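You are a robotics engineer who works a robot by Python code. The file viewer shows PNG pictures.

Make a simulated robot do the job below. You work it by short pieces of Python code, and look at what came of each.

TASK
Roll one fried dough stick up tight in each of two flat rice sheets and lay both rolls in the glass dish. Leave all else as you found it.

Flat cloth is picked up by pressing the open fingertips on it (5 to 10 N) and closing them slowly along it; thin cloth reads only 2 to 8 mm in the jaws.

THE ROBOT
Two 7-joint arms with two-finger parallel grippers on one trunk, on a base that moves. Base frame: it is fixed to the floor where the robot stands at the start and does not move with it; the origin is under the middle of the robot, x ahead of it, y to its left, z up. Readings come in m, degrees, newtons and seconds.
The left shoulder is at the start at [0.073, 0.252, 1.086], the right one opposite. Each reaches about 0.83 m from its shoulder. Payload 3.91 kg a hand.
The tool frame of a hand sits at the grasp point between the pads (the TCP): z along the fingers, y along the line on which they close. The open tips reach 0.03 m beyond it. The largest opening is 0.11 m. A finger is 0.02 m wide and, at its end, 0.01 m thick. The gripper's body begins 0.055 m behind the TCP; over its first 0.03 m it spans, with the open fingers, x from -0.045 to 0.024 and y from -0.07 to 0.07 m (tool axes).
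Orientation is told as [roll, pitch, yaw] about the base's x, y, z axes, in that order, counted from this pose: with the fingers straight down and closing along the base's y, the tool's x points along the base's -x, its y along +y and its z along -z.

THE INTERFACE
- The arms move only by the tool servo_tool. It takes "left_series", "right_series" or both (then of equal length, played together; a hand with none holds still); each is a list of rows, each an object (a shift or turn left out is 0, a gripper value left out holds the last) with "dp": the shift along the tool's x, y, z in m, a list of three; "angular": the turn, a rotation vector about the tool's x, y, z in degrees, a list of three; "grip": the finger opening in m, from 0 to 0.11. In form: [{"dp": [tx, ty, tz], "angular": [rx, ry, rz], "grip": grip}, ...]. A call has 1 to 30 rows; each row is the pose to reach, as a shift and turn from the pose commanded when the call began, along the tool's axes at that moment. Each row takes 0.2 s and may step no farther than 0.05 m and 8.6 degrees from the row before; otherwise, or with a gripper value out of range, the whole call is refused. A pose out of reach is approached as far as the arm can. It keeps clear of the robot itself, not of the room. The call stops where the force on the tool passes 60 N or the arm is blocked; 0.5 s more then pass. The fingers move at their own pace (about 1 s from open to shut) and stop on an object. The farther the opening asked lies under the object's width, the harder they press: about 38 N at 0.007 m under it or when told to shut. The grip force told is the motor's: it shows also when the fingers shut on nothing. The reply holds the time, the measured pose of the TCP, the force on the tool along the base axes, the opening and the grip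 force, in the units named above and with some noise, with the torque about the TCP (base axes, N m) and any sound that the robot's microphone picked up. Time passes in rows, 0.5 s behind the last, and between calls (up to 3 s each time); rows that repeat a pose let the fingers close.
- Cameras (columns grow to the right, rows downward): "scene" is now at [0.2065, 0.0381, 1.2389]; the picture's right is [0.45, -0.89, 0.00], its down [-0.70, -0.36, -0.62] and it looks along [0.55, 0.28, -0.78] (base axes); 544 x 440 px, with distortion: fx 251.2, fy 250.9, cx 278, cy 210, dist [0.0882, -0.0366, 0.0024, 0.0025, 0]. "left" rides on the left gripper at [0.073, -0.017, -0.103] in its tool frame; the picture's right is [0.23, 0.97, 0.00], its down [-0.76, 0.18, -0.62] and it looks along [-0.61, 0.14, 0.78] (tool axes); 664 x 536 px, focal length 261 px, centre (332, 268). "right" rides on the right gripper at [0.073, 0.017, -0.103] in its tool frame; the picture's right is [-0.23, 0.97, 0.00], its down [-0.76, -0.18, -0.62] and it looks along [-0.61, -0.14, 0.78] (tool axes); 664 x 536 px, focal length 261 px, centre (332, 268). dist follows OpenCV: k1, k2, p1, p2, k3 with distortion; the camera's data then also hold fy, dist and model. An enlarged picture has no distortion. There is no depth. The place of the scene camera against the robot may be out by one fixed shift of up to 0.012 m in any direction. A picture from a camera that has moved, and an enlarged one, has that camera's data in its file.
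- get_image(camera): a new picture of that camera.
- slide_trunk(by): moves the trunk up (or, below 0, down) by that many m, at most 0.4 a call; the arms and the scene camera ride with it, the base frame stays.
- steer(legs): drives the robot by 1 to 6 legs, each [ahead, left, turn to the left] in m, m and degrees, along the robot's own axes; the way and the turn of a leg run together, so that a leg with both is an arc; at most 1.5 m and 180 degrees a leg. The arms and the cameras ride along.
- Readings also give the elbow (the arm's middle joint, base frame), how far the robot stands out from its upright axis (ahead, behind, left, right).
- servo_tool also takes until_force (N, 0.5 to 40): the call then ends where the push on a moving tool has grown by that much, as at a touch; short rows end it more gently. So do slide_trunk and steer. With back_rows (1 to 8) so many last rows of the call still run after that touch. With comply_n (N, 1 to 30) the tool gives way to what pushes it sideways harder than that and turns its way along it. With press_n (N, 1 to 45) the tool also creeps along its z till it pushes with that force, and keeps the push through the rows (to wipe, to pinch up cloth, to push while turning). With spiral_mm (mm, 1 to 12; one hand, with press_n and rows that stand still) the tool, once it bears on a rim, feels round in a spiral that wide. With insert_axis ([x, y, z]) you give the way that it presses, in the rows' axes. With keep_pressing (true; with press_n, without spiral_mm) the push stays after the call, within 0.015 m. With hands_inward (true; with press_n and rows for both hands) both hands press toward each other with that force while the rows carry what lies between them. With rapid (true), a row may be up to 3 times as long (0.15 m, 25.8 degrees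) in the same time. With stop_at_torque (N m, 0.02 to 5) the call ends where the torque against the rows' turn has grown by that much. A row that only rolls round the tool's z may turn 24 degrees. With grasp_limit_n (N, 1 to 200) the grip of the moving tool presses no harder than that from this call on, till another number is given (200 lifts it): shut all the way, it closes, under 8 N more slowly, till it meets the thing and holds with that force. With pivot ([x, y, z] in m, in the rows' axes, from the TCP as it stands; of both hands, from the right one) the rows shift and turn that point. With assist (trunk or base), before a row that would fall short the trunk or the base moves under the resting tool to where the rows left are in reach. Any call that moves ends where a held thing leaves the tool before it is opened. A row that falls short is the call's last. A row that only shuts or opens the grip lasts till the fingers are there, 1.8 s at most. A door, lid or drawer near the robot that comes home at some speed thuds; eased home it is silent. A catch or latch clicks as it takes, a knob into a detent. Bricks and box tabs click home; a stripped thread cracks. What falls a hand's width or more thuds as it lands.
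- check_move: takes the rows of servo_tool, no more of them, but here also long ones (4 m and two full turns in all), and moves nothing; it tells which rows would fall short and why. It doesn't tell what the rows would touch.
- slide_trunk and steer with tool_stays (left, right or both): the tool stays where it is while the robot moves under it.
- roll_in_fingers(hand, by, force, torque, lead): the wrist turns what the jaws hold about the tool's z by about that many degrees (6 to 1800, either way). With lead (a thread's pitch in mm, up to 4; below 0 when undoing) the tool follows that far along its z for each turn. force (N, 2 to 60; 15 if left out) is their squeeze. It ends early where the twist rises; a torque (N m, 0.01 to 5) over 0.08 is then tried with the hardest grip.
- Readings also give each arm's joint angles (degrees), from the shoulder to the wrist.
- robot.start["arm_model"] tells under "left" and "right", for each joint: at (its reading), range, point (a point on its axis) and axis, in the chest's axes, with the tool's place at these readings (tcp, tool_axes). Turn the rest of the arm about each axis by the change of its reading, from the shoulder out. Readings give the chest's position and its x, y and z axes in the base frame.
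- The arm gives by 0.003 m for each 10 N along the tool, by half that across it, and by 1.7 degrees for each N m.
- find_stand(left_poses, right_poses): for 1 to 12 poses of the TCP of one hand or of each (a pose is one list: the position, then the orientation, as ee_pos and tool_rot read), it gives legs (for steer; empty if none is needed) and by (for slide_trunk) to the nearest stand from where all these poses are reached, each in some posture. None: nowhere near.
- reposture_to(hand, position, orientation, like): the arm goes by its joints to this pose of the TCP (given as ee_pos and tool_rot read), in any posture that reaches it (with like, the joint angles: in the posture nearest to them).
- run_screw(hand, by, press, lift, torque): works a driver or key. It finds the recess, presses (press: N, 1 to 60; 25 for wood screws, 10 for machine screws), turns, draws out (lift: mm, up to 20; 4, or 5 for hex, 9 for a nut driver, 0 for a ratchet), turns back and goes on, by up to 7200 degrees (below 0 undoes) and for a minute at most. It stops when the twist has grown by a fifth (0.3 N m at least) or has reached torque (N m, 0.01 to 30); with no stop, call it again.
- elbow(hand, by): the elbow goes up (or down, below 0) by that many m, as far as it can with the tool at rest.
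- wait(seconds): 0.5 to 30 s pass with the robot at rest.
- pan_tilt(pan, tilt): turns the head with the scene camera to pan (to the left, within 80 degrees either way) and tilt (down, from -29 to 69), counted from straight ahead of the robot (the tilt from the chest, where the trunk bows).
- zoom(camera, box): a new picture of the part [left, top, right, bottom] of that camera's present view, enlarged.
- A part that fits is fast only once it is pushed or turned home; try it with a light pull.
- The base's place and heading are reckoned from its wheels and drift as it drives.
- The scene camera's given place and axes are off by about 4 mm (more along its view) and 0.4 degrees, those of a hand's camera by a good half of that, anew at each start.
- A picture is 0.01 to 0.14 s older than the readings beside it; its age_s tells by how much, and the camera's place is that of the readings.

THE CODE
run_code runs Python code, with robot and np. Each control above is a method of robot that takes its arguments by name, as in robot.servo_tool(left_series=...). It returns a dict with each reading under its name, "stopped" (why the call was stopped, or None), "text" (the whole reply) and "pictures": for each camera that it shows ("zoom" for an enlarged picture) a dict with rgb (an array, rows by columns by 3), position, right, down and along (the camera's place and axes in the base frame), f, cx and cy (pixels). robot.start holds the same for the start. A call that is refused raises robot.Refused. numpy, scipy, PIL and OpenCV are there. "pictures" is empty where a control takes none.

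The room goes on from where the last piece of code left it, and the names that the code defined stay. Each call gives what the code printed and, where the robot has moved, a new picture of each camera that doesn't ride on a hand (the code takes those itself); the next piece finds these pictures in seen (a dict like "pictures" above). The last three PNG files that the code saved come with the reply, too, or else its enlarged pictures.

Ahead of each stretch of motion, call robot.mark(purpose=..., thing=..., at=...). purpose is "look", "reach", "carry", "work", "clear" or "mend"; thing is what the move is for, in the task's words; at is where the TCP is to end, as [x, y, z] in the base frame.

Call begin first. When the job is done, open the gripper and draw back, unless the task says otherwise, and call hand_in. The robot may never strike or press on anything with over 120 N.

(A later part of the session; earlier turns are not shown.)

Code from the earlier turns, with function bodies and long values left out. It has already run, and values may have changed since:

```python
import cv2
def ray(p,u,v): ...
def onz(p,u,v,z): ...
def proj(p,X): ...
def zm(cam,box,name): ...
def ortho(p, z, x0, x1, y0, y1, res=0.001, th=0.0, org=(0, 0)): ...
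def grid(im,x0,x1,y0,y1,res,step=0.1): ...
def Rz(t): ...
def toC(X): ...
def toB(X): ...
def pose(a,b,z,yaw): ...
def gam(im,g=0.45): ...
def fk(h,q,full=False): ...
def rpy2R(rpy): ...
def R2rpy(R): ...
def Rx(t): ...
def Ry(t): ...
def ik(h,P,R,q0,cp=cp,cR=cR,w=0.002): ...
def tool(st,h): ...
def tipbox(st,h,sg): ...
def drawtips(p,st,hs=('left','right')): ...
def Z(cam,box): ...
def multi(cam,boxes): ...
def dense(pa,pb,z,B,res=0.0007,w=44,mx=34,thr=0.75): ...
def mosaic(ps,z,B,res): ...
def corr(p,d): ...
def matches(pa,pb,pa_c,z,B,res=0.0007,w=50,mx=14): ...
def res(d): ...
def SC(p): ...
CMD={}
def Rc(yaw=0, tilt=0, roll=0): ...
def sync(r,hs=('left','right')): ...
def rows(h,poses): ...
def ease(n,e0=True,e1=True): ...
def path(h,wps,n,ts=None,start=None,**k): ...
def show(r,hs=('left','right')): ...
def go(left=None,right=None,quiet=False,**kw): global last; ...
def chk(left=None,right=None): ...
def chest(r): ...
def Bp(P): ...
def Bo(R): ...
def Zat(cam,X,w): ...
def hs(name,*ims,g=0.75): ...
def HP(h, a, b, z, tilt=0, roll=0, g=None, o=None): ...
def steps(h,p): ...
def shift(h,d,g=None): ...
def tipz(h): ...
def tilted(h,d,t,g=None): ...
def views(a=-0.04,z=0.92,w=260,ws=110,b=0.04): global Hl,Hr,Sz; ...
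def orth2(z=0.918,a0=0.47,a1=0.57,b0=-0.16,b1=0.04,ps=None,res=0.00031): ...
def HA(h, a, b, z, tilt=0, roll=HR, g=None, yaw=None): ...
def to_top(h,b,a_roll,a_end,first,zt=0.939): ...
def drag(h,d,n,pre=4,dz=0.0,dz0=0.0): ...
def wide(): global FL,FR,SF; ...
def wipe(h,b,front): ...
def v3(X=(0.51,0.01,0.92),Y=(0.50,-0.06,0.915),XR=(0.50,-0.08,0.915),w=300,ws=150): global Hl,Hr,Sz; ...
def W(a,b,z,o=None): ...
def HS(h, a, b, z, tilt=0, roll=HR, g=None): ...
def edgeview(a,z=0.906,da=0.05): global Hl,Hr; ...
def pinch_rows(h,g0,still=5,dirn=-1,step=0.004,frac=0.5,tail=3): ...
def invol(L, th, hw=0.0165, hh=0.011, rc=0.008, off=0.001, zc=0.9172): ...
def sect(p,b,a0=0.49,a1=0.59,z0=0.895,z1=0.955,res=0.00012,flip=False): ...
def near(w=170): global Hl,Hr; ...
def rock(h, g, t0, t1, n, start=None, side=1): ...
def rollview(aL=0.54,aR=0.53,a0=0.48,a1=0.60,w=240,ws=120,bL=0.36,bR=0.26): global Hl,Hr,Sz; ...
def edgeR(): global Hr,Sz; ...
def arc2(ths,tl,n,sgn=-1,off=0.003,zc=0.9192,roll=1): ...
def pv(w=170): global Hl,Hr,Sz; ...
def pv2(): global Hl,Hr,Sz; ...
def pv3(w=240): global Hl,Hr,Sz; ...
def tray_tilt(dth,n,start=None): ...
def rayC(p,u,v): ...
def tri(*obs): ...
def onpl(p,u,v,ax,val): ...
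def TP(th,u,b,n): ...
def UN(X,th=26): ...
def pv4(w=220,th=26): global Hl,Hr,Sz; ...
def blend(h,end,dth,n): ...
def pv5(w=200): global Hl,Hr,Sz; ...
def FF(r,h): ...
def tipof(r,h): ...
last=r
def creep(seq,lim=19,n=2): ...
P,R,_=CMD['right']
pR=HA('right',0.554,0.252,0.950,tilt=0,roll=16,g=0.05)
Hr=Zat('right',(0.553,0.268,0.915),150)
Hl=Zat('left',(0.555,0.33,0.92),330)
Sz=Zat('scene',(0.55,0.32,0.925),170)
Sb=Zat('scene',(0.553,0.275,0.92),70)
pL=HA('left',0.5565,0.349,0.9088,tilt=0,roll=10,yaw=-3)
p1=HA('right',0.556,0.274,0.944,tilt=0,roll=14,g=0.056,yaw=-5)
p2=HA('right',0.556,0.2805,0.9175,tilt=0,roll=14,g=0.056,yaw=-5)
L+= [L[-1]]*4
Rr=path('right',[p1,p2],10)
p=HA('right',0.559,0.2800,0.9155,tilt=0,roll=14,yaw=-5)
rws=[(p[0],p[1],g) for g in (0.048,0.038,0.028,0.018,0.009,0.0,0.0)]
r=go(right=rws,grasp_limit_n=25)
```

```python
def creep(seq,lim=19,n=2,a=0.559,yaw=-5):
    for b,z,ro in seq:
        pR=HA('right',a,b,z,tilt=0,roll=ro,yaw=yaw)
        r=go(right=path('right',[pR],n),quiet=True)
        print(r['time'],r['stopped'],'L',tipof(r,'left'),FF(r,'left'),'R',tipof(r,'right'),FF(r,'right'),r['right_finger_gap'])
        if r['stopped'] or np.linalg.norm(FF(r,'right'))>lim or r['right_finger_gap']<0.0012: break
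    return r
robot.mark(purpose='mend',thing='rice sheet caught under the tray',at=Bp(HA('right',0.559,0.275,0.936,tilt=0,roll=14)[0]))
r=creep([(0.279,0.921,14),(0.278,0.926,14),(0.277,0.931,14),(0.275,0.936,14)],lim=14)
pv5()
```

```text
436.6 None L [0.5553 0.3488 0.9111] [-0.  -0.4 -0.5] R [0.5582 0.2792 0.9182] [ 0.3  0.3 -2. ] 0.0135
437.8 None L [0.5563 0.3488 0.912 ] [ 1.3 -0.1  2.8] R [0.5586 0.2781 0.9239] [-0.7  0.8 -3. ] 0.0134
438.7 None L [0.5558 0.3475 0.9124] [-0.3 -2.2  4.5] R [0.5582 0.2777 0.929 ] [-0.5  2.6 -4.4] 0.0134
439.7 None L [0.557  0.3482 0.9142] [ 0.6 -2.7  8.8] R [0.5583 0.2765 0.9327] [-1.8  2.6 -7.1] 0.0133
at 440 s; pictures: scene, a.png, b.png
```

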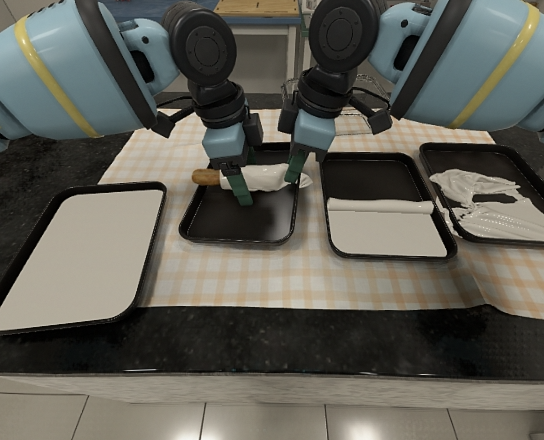

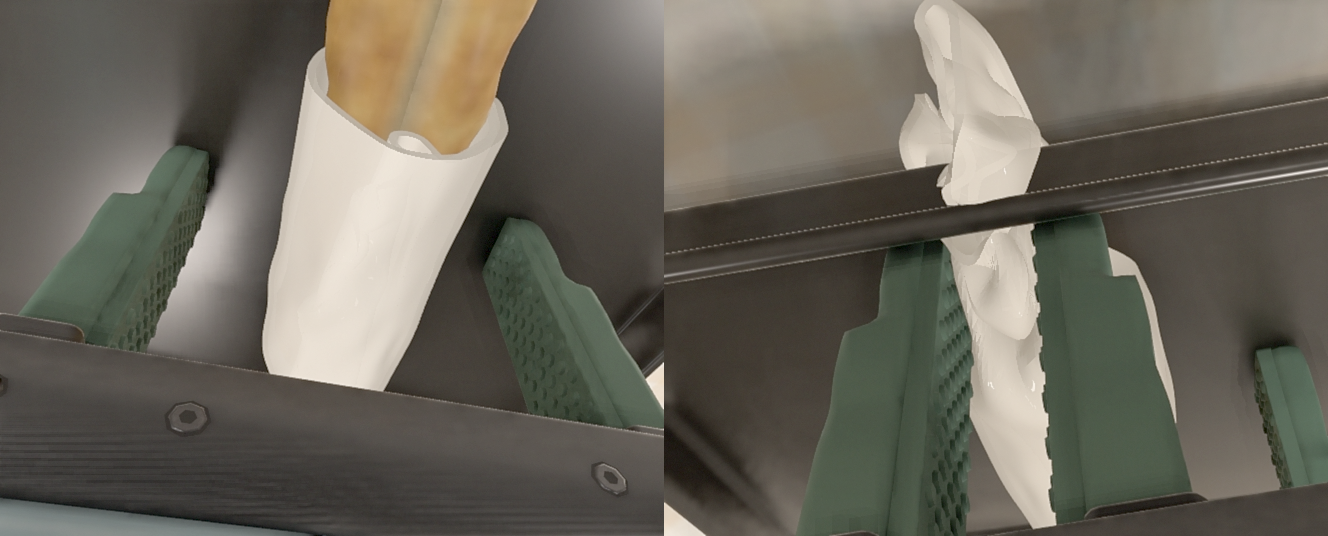

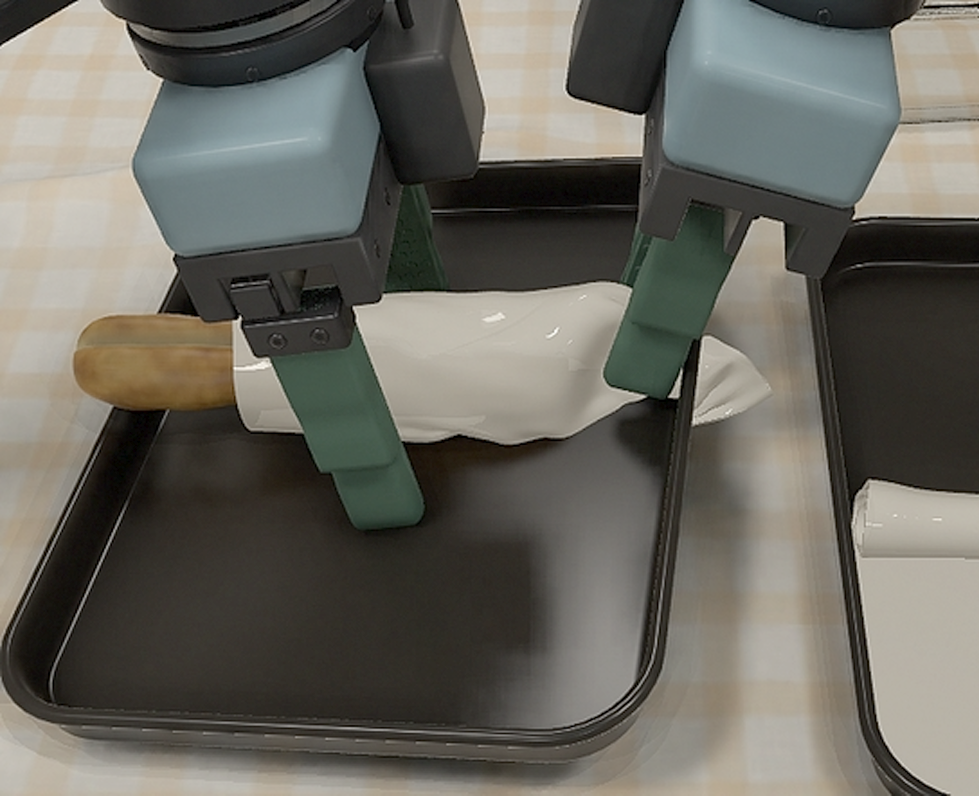

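```python
pL=HA('left',0.5565,0.349,0.9055,tilt=0,roll=10,yaw=-3)
r=go(left=path('left',[pL],3));show(r,('right',))
r=creep([(0.275,0.940,14),(0.275,0.944,14),(0.275,0.948,14)],lim=19)
pv5()
```

```text
t 440.6 stopped: None ["left joints allow a turn about the tool's z of: [140.0, -200.0]", 'stops so far: 1, the hardest at 82 N']
  left P [0.5575 0.3523 0.9431] tip [0.557  0.347  0.9136] z [-0.0187 -0.178  -0.9838] F [-0.  -0.6 14.9] T [0.02 0.47 0.03] gap 0.0819 0.4 q [122.  20. -85.  83.  96. -87. -30.]
t 440.6 stopped: None ["left joints allow a turn about the tool's z of: [140.0, -200.0]", 'stops so far: 1, the hardest at 82 N']
  right P [0.5578 0.2675 0.9611] tip [0.5584 0.2748 0.932 ] z [ 0.0198  0.2411 -0.9703] F [ 0.1  1.4 -9.3] T [ 0.03 -0.   -0.01] gap 0.0135 20.8 q [123.  21. -83.  85.  96. -85. -22.]
441.4 None L [0.5569 0.3474 0.9143] [ 0.  -0.6 17.5] R [0.5579 0.276  0.9365] [-0.6  1.2 -9.9] 0.0131
441.9 None L [0.5569 0.3469 0.9148] [ 0.3 -2.  17.4] R [0.559  0.2752 0.9388] [ -0.4   2.4 -12.9] 0.013
442.9 None L [0.5562 0.3479 0.9162] [-1.  -0.1 20.9] R [0.5578 0.2754 0.9428] [  1.1   1.7 -14.7] 0.013
at 444 s; pictures: scene, a.png, b.png
```

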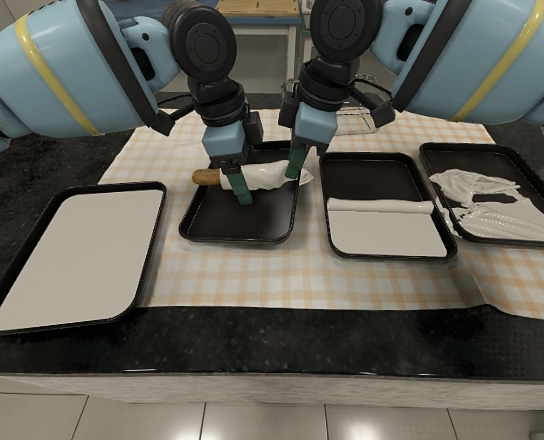

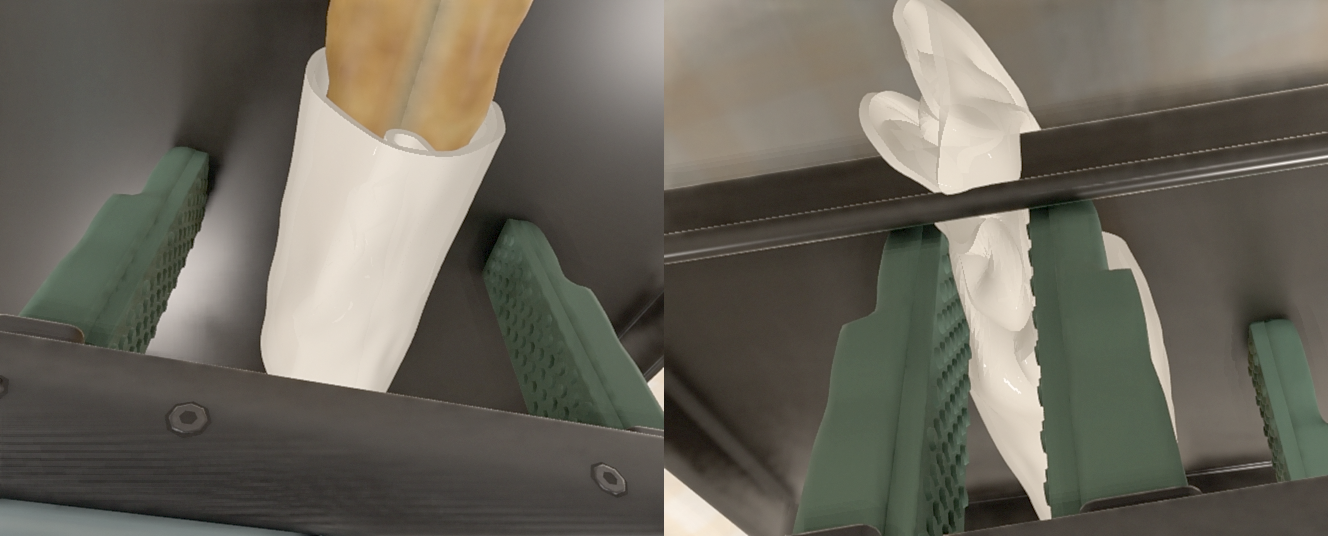

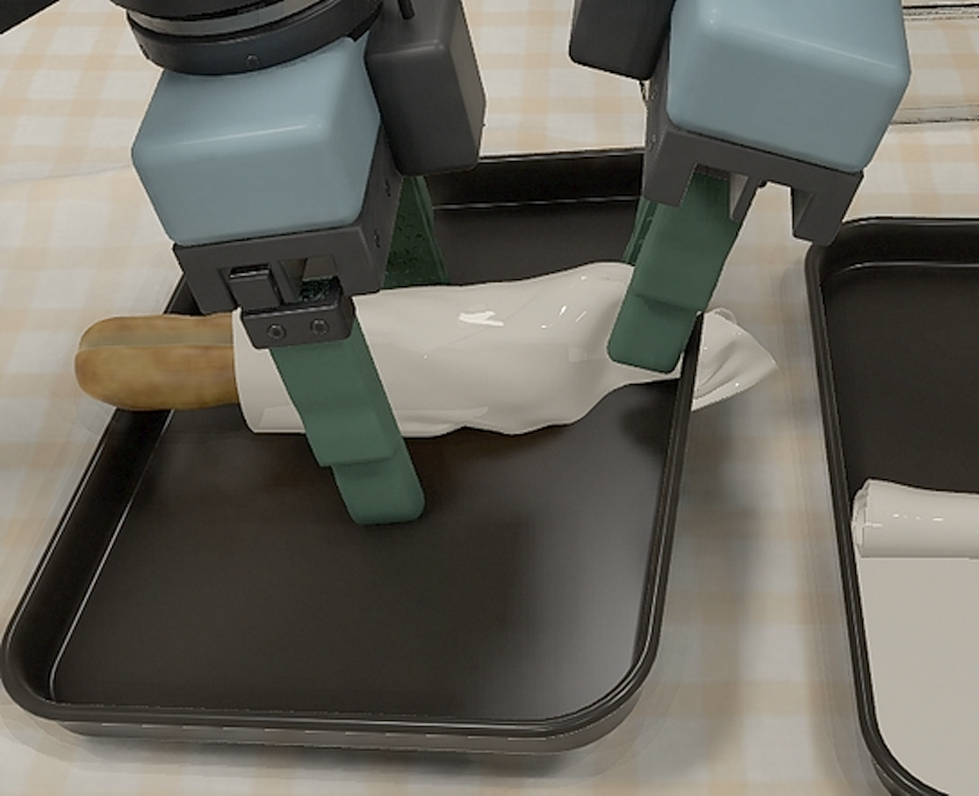

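```python
robot.mark(purpose='mend',thing='rice sheet caught under the tray',at=Bp(HA('right',0.559,0.263,0.956,tilt=0,roll=14)[0]))
r=creep([(0.273,0.952,13),(0.270,0.954,12),(0.267,0.955,12),(0.264,0.956,12)],lim=21)
pv5()
```

```text
445.6 None L [0.5557 0.3472 0.9188] [-0.3 -2.  23.6] R [0.558  0.274  0.9478] [ -0.2   3.6 -15. ] 0.0123
446.9 None L [0.5558 0.3467 0.9189] [-1.5 -4.4 22.3] R [0.5574 0.2736 0.9484] [ -0.2   7.4 -16.3] 0.0123
447.9 None L [0.5564 0.3461 0.9184] [ 0.1 -5.3 24.4] R [0.5575 0.2706 0.9498] [ -1.9   6.5 -16.6] 0.0118
449.0 None L [0.5554 0.3443 0.9196] [ 0.  -7.4 23.1] R [0.5567 0.2671 0.9513] [ -2.    8.7 -15.7] 0.0118
at 449 s; pictures: scene, a.png, b.png
```

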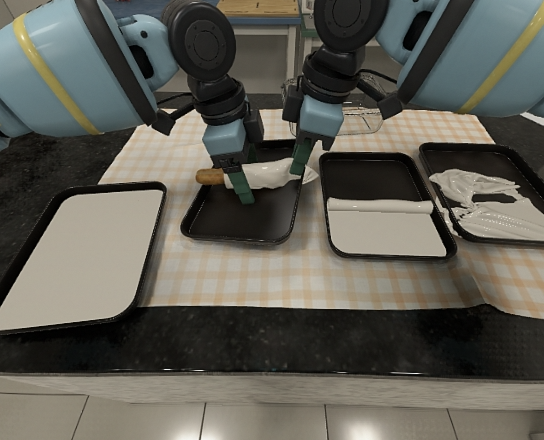

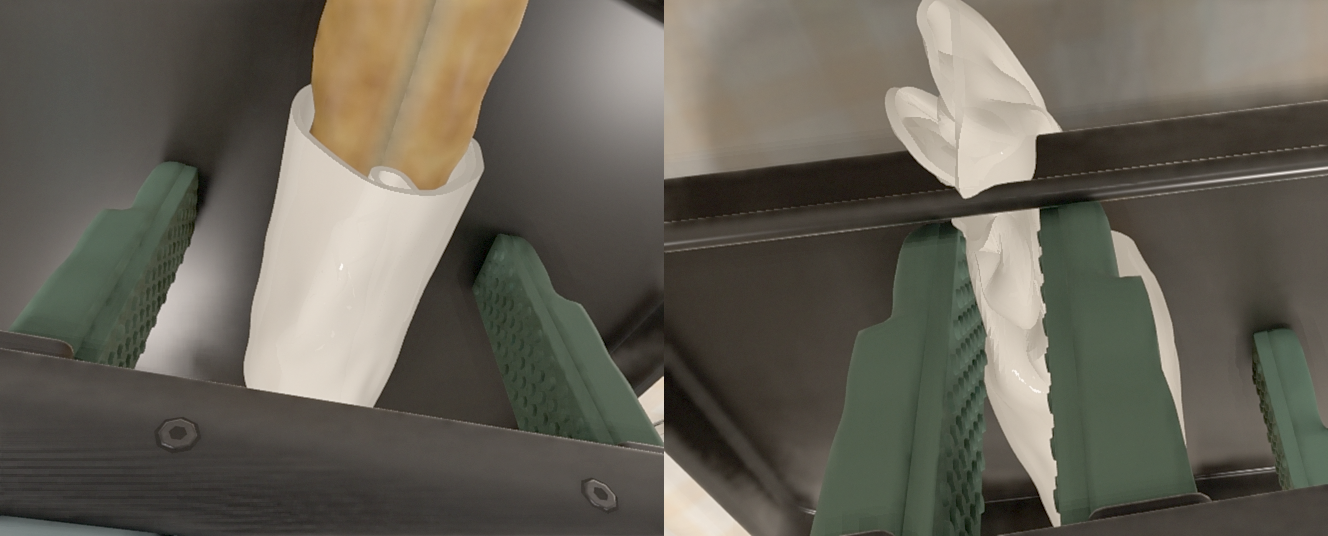

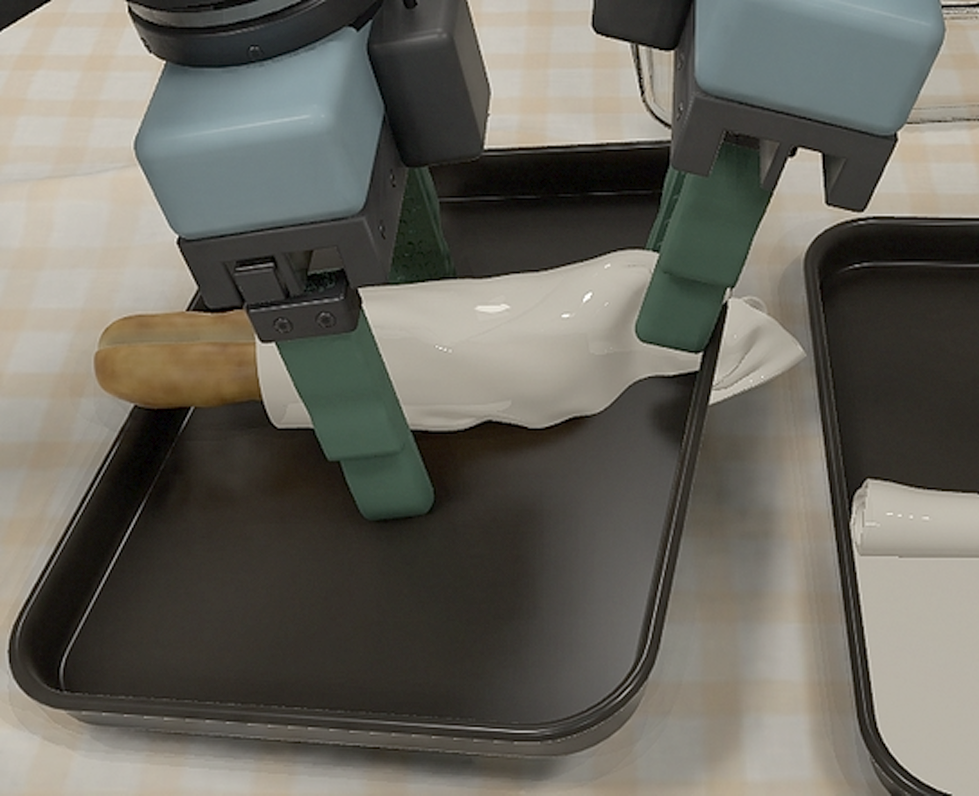

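```python
pR=HA('right',0.558,0.268,0.934,tilt=0,roll=18,yaw=-6)
pL1=HA('left',0.5565,0.346,0.916,tilt=0,roll=12,yaw=-4)
robot.mark(purpose='mend',thing='tray, to hold it down',at=Bp(pL1[0]))
pL2=HA('left',0.557,0.320,0.926,tilt=0,roll=22,yaw=-7)
pL3=HA('left',0.559,0.294,0.926,tilt=0,roll=28,yaw=-8)
Rr=path('right',[pR],7);Rr+=[Rr[-1]]*7
L=path('left',[pL1,pL2,pL3],14,ts=[0,6,10,14])
print(steps('left',L));chk(left=L,right=Rr)
r=go(left=L,right=Rr);pv5()
Sc=Zat('scene',(0.52,-0.04,0.91),130);hs('c.png',cv2.resize(Sc['rgb'],None,fx=1.8,fy=1.8,interpolation=cv2.INTER_CUBIC),g=0.8)
```

```text
(np.float64(0.009239790714113932), np.float64(4.368539999006254))
every row is in reach
t 452.1 stopped: None ["left joints allow a turn about the tool's z of: [130.0, -240.0]", "right joints allow a turn about the tool's z of: [190.0, -150.0]", 'stops so far: 1, the hardest at 82 N']
  left P [0.5611 0.3088 0.9532] tip [0.5591 0.2949 0.9267] z [-0.0649 -0.4634 -0.8838] F [ 1.2  0.  -0.4] T [-0.   -0.01  0.03] gap 0.0818 0.1 q [117.  20. -79.  80. 102. -77. -38.]
  right P [0.5576 0.2596 0.9618] tip [0.5584 0.2688 0.9332] z [ 0.0274  0.3045 -0.9521] F [ 0.6 -0.4 -1.7] T [-0.05 -0.02  0.06] gap 0.0117 20.5 q [122.  24. -82.  87.  97. -82. -22.]
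at 453 s; pictures: scene, a.png, b.png, c.png
```

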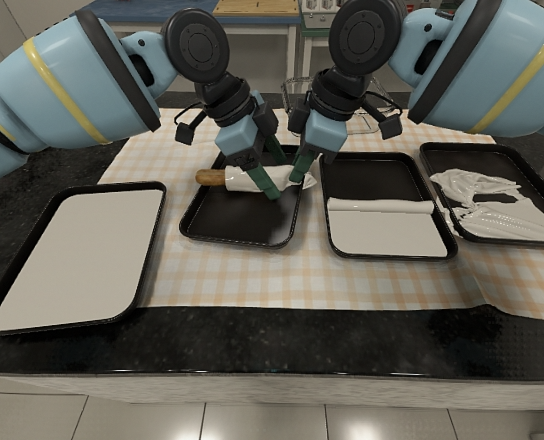

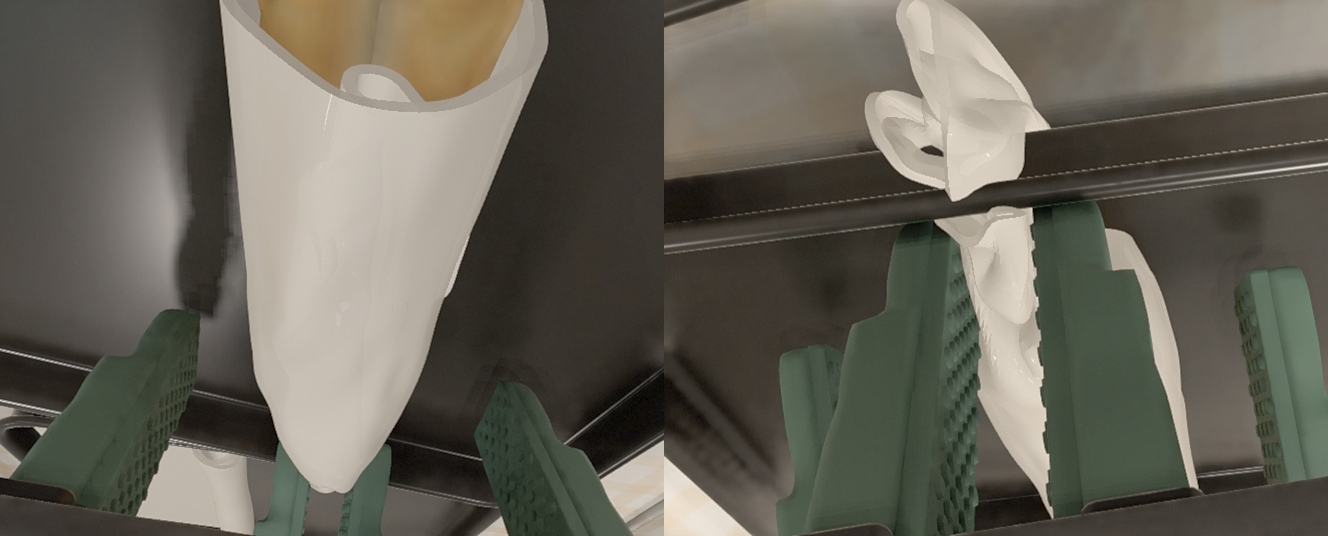

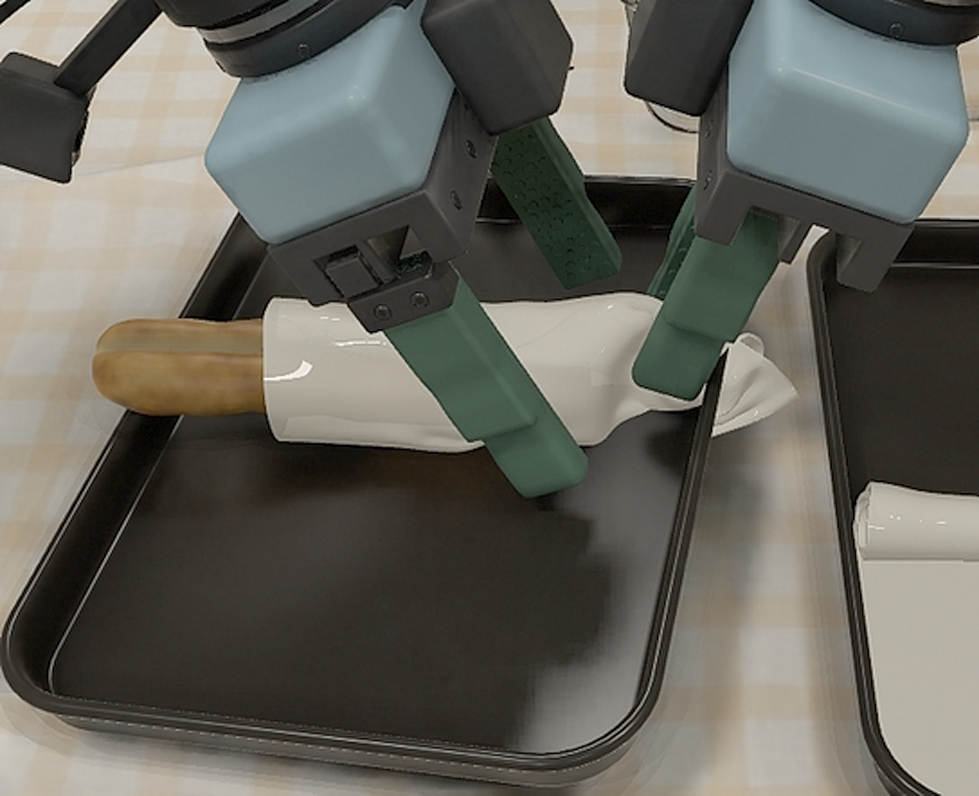

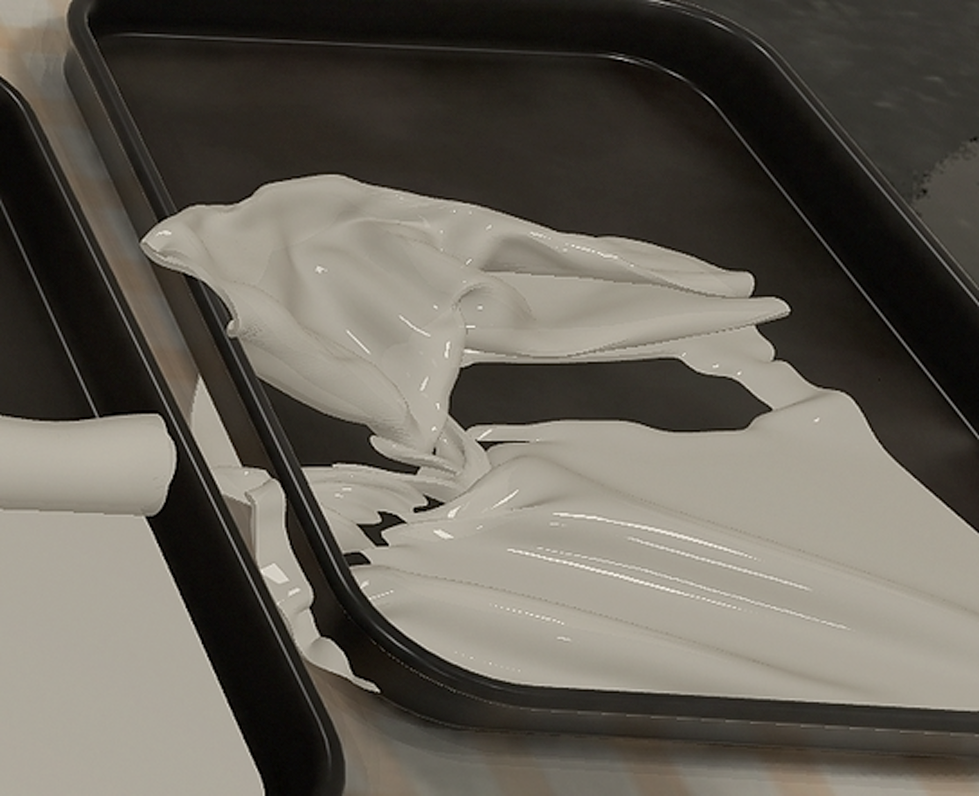

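```python
pL=HA('left',0.559,0.292,0.9105,tilt=0,roll=28,yaw=-8)
robot.mark(purpose='mend',thing='rice sheet caught under the tray',at=Bp(HA('right',0.558,0.264,0.955,tilt=0,roll=18,yaw=-6)[0]))
r=go(left=path('left',[pL],6));show(r,('right',))
P,R,_=CMD['right']
r=go(right=[(P,R,0.0)],grasp_limit_n=38)
r=creep([(0.268,0.939,18),(0.2675,0.944,18),(0.267,0.949,18),(0.266,0.953,18)],lim=22,a=0.558,yaw=-6)
pv5()
```

```text
t 454.0 stopped: None ["left joints allow a turn about the tool's z of: [130.0, -240.0]", 'stops so far: 1, the hardest at 82 N']
  left P [0.5617 0.3074 0.9423] tip [0.5598 0.2935 0.9158] z [-0.0659 -0.4633 -0.8838] F [-0.4  1.4  9.5] T [0.04 0.25 0.  ] gap 0.0817 0.3 q [116.  19. -79.  80. 101. -77. -39.]
t 454.0 stopped: None ["left joints allow a turn about the tool's z of: [130.0, -240.0]", 'stops so far: 1, the hardest at 82 N']
  right P [0.5563 0.2595 0.9568] tip [0.5571 0.2685 0.9282] z [ 0.0264  0.2996 -0.9537] F [ 1.1 -2.  -7.3] T [-0.15  0.01  0.01] gap 0.0121 20.6 q [121.  24. -82.  87.  97. -82. -22.]
t 454.7 stopped: None ["right joints allow a turn about the tool's z of: [190.0, -150.0]", 'stops so far: 1, the hardest at 82 N']
  right P [0.5562 0.2595 0.9572] tip [0.557  0.2686 0.9286] z [ 0.0257  0.3047 -0.9521] F [ 0.5 -2.9 -8.9] T [-0.13  0.03 -0.01] gap 0.0112 38.8 q [121.  24. -82.  87.  97. -82. -22.]
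455.7 None L [0.5598 0.2929 0.9193] [-1.1  0.9 15.6] R [0.5571 0.2685 0.9331] [  1.1  -1.7 -13.1] 0.0112
456.3 None L [0.5603 0.2905 0.9222] [-1.4  0.6 18.6] R [0.557  0.2676 0.9395] [  2.   -1.1 -16.3] 0.0112
457.0 None L [0.5599 0.2926 0.9244] [ 0.3  0.6 23.8] R [0.5568 0.2691 0.9412] [  1.    0.8 -20.7] 0.0112
457.6 None L [0.5599 0.2907 0.9257] [-0.8 -1.2 27.3] R [0.5574 0.2677 0.944 ] [  1.8   2.  -23.5] 0.0112
at 461 s; pictures: scene, a.png, b.png
```

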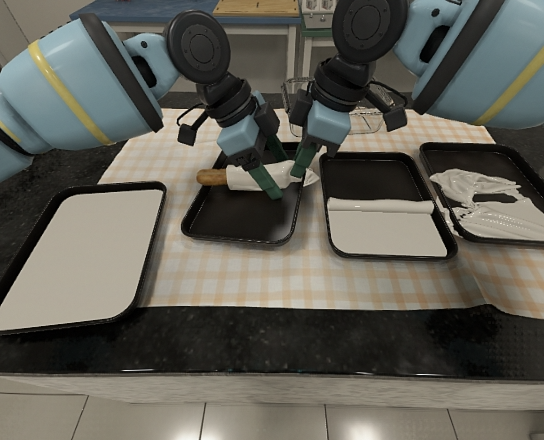

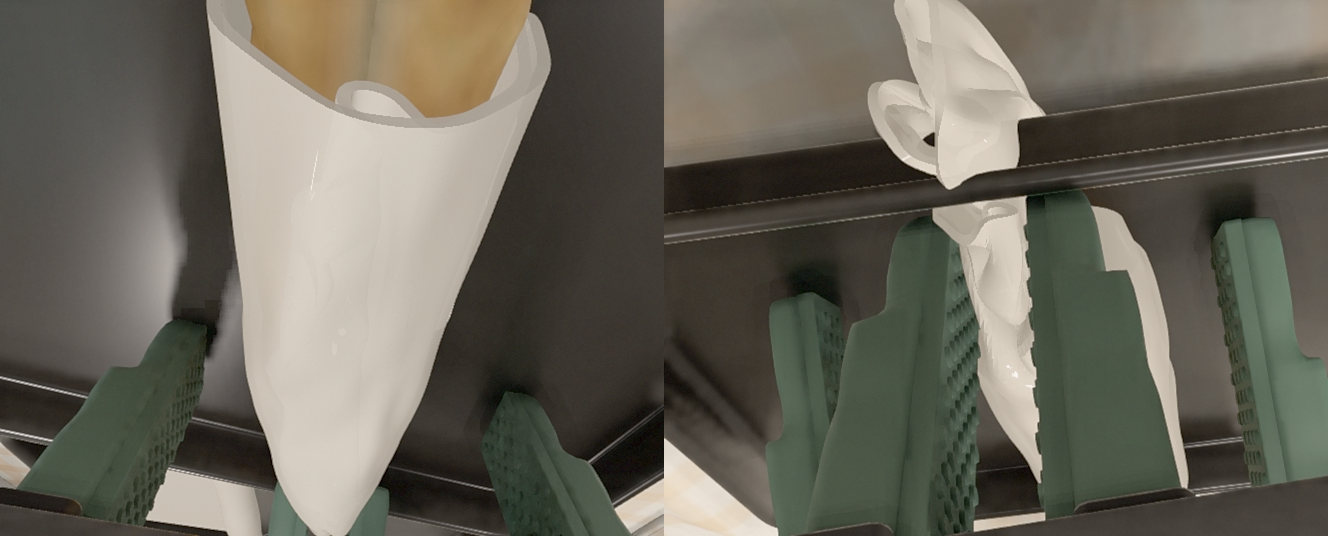

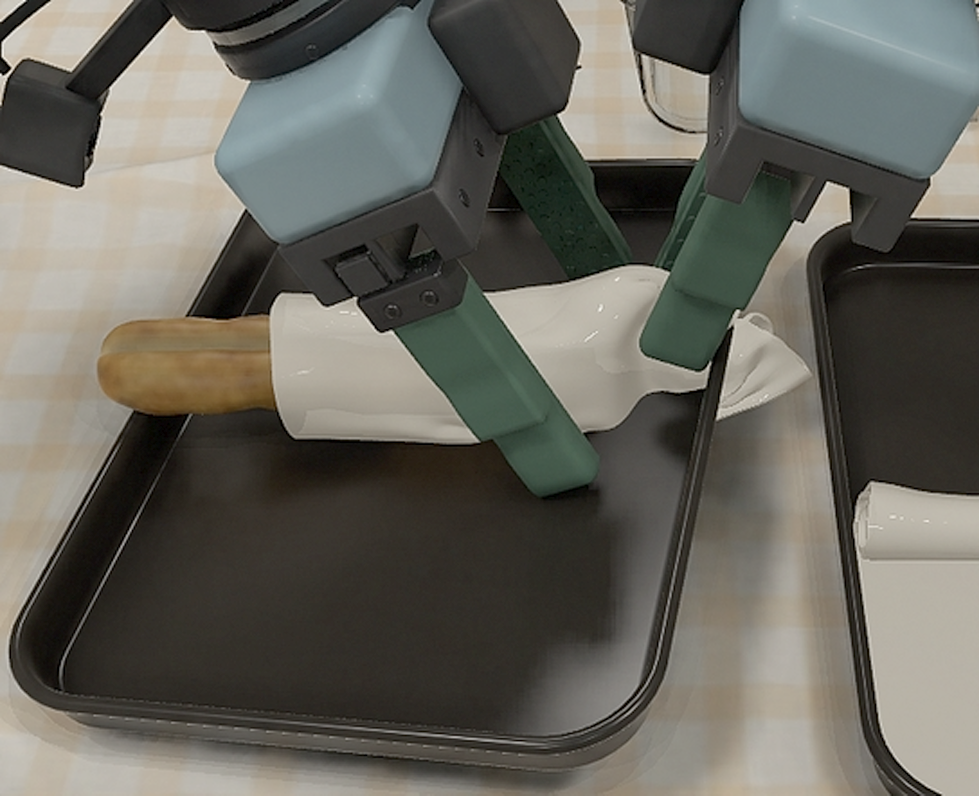

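```python
r=creep([(0.263,0.956,18),(0.260,0.959,18),(0.257,0.962,18),(0.254,0.965,18)],lim=32,a=0.558,yaw=-6)
pv5()
```

```text
461.5 None L [0.5596 0.2904 0.9273] [ 0.6 -3.1 28.8] R [0.5549 0.2637 0.9458] [ -1.1   3.4 -25.2] 0.0112
462.5 None L [0.5593 0.2893 0.9291] [-1.9 -6.2 30.9] R [0.5569 0.262  0.9485] [  0.6   6.9 -28. ] 0.0112
463.4 None L [0.5597 0.2881 0.9299] [-1.7 -6.6 32.8] R [0.5549 0.2599 0.9512] [  0.5   8.3 -29.4] 0.0112
464.3 None L [0.5596 0.2876 0.9323] [-0.8 -8.  35.7] R [0.5548 0.2566 0.9548] [ -1.5   8.8 -31.1] 0.0111
at 464 s; pictures: scene, a.png, b.png
```

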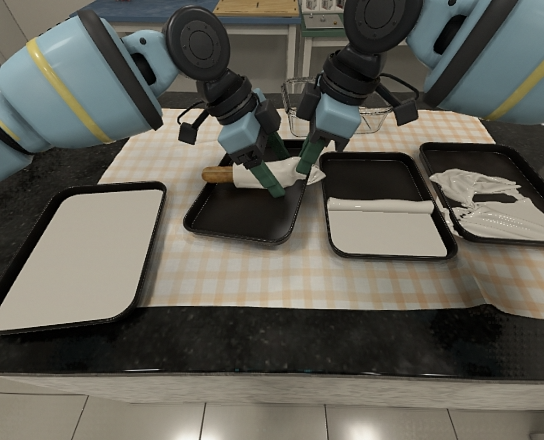

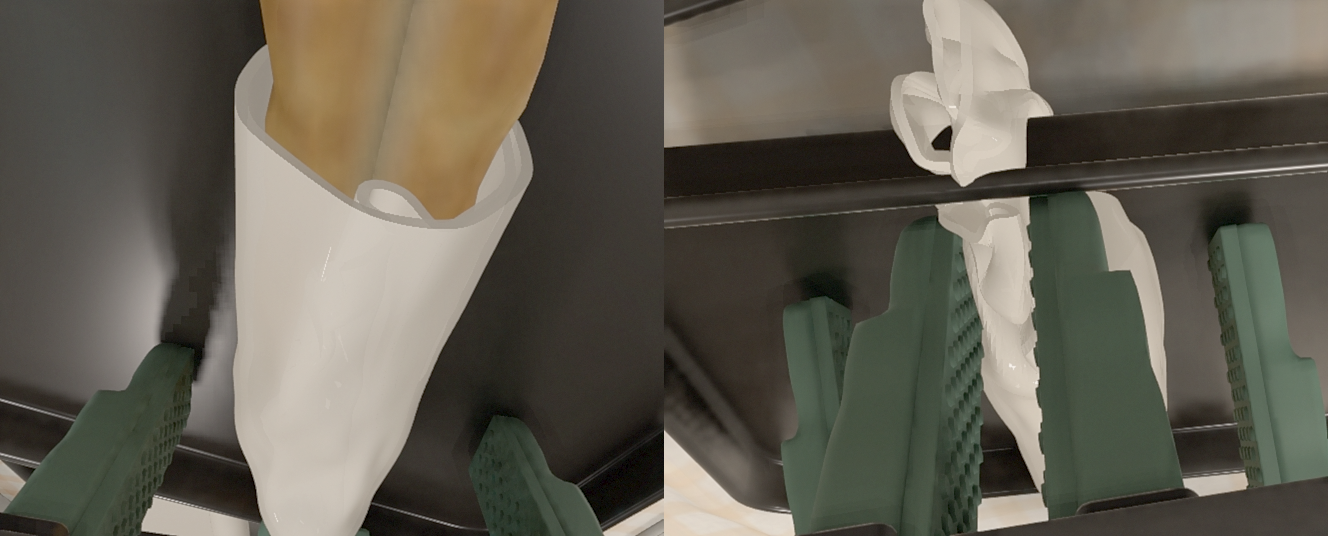

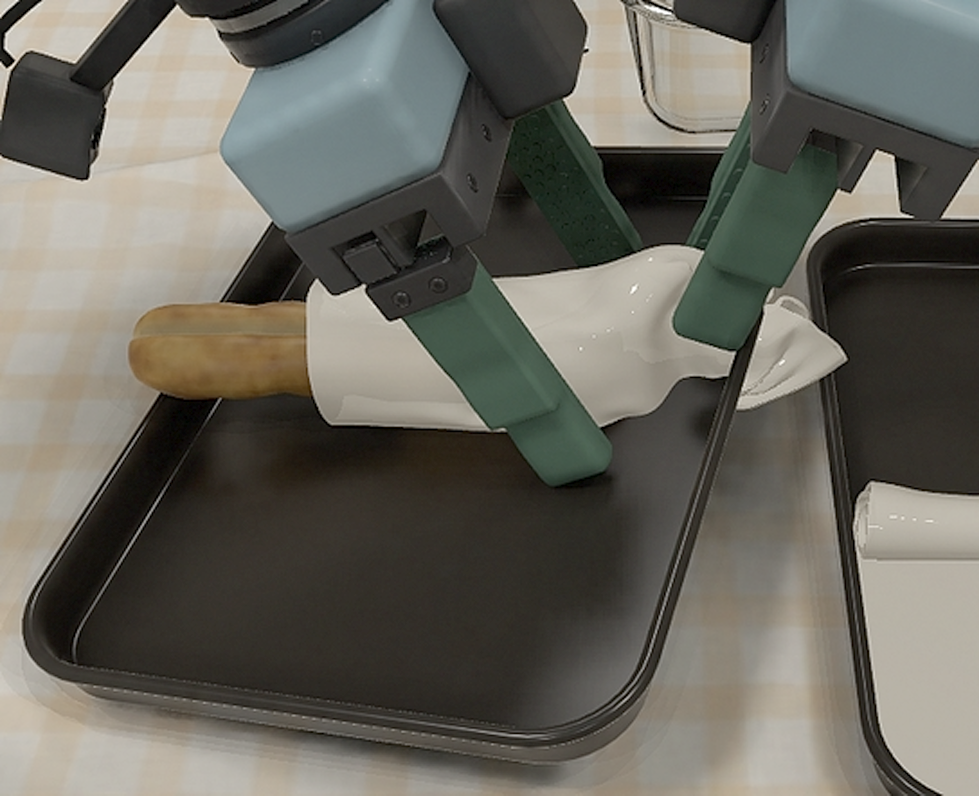

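```python
wR=[HA('right',0.558,0.262,0.934,tilt=0,roll=18,yaw=-6),HA('right',0.557,0.292,0.931,tilt=0,roll=18,yaw=2),HA('right',0.557,0.296,0.9245,tilt=0,roll=18,yaw=3)]
wL=[HA('left',0.559,0.294,0.926,tilt=0,roll=28,yaw=-8),HA('left',0.558,0.335,0.940,tilt=0,roll=30,yaw=-4),HA('left',0.558,0.340,0.942,tilt=0,roll=31,yaw=-3)]
Rr=path('right',wR,20,ts=[0,8,16,20]);L=path('left',wL,20,ts=[0,8,16,20])
print(steps('left',L),steps('right',Rr));chk(left=L,right=Rr)
robot.mark(purpose='mend',thing='tray with the caught rice sheet',at=Bp(wR[-1][0]))
r=go(left=L,right=Rr);pv5()
```

```text
(np.float64(0.0102675714635712), np.float64(1.0318714548498196)) (np.float64(0.00659586002917565), np.float64(1.9311339336737678))
every row is in reach
t 468.4 stopped: None ["left joints allow a turn about the tool's z of: [130.0, -240.0]", "right joints allow a turn about the tool's z of: [230.0, -140.0]", 'stops so far: 1, the hardest at 82 N']
  left P [0.5588 0.3565 0.9687] tip [0.5581 0.341  0.943 ] z [-0.0228 -0.5161 -0.8562] F [-0.3  0.7  0.2] T [ 0.01 -0.02 -0.03] gap 0.0815 0.2 q [116.  29. -76.  87. 103. -76. -35.]
  right P [0.5563 0.2861 0.9534] tip [0.5558 0.2953 0.9249] z [-0.0156  0.3086 -0.9511] F [ 0.7 -0.8 -0.5] T [ 0.02 -0.01 -0.04] gap 0.0109 38.5 q [120.  20. -81.  83.  98. -83. -30.]
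at 469 s; pictures: scene, a.png, b.png
```

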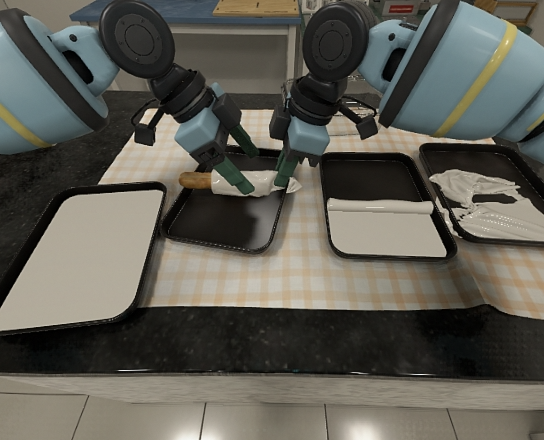

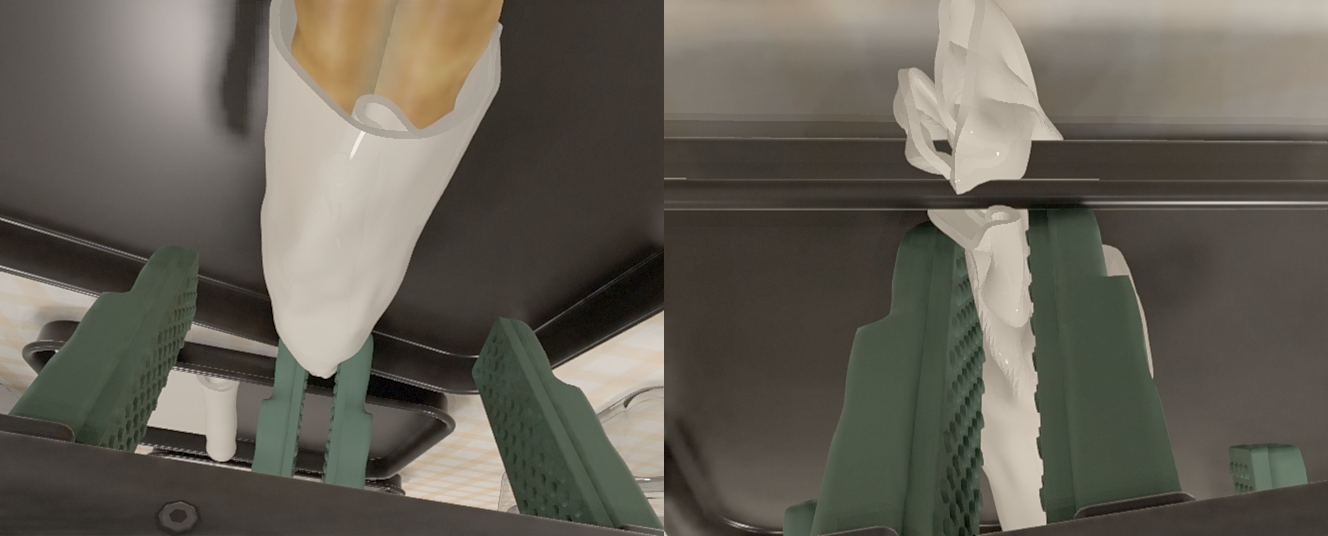

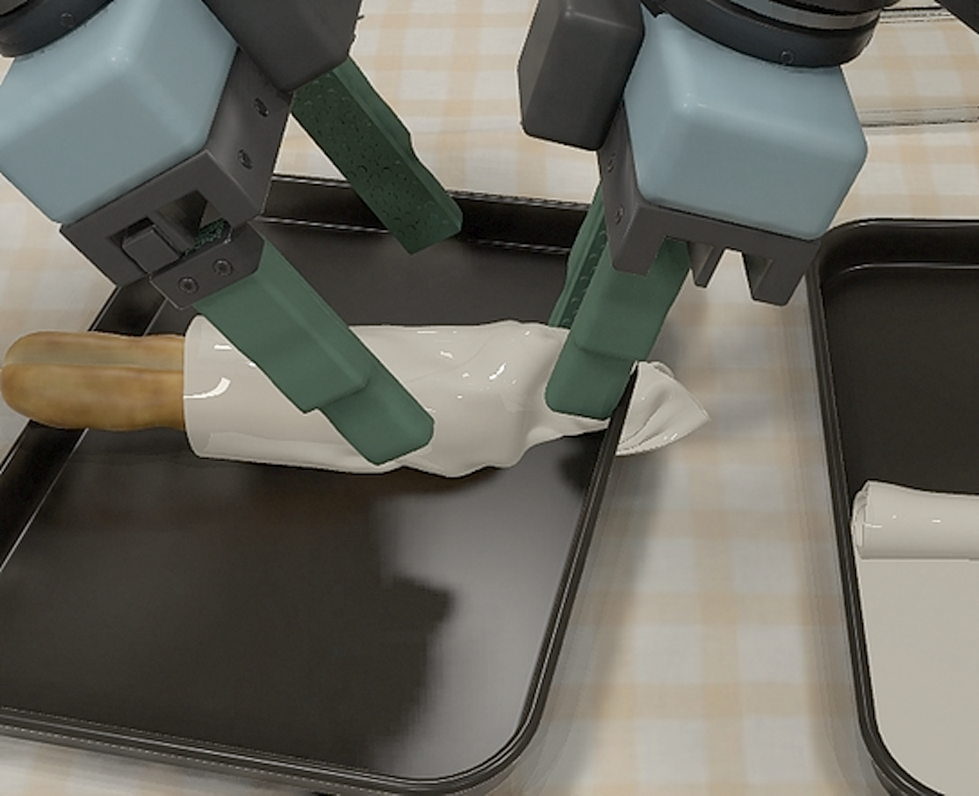

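```python
P,R,_=CMD['right']
p1=HA('right',0.556,0.288,0.936,tilt=0,roll=20,yaw=-2,g=0.036)
p2=HA('right',0.554,0.258,0.936,tilt=0,roll=28,yaw=-10,g=0.04)
Rr=[(P,R,0.02),(P,R,0.028)]+path('right',[p1,p2],9,start=(P,R,0.028))
print(steps('right',Rr));chk(right=Rr)
robot.mark(purpose='mend',thing='rice sheet caught under the tray',at=Bp(p2[0]))
r=go(right=Rr)
Hr=Zat('right',(0.553,0.275,0.915),170);Hl=Zat('left',(0.555,0.31,0.92),330);hs('a.png',Hl,Hr,g=0.6)
Sz=Zat('scene',(0.55,0.32,0.925),170);hs('b.png',cv2.resize(Sz['rgb'],None,fx=1.8,fy=1.8,interpolation=cv2.INTER_CUBIC),g=0.7)
Sb=Zat('scene',(0.553,0.285,0.92),70)
orth2(z=0.918,a0=0.50,a1=0.61,b0=0.24,b1=0.35,ps=(Hr,Sb),res=0.0002)
```

```text
(np.float64(0.007941395807282422), np.float64(2.5863449285570197))
every row is in reach
t 471.9 stopped: None ["right joints allow a turn about the tool's z of: [190.0, -150.0]", 'stops so far: 1, the hardest at 82 N']
  right P [0.5501 0.2428 0.9628] tip [0.5524 0.2568 0.9364] z [ 0.078   0.4677 -0.8805] F [-0.3  0.5  0.3] T [ 0.01 -0.01 -0.02] gap 0.0403 0.0 q [117.  32. -78.  95.  97. -74. -19.]
at 472 s; pictures: scene, a.png, b.png, o.png
```

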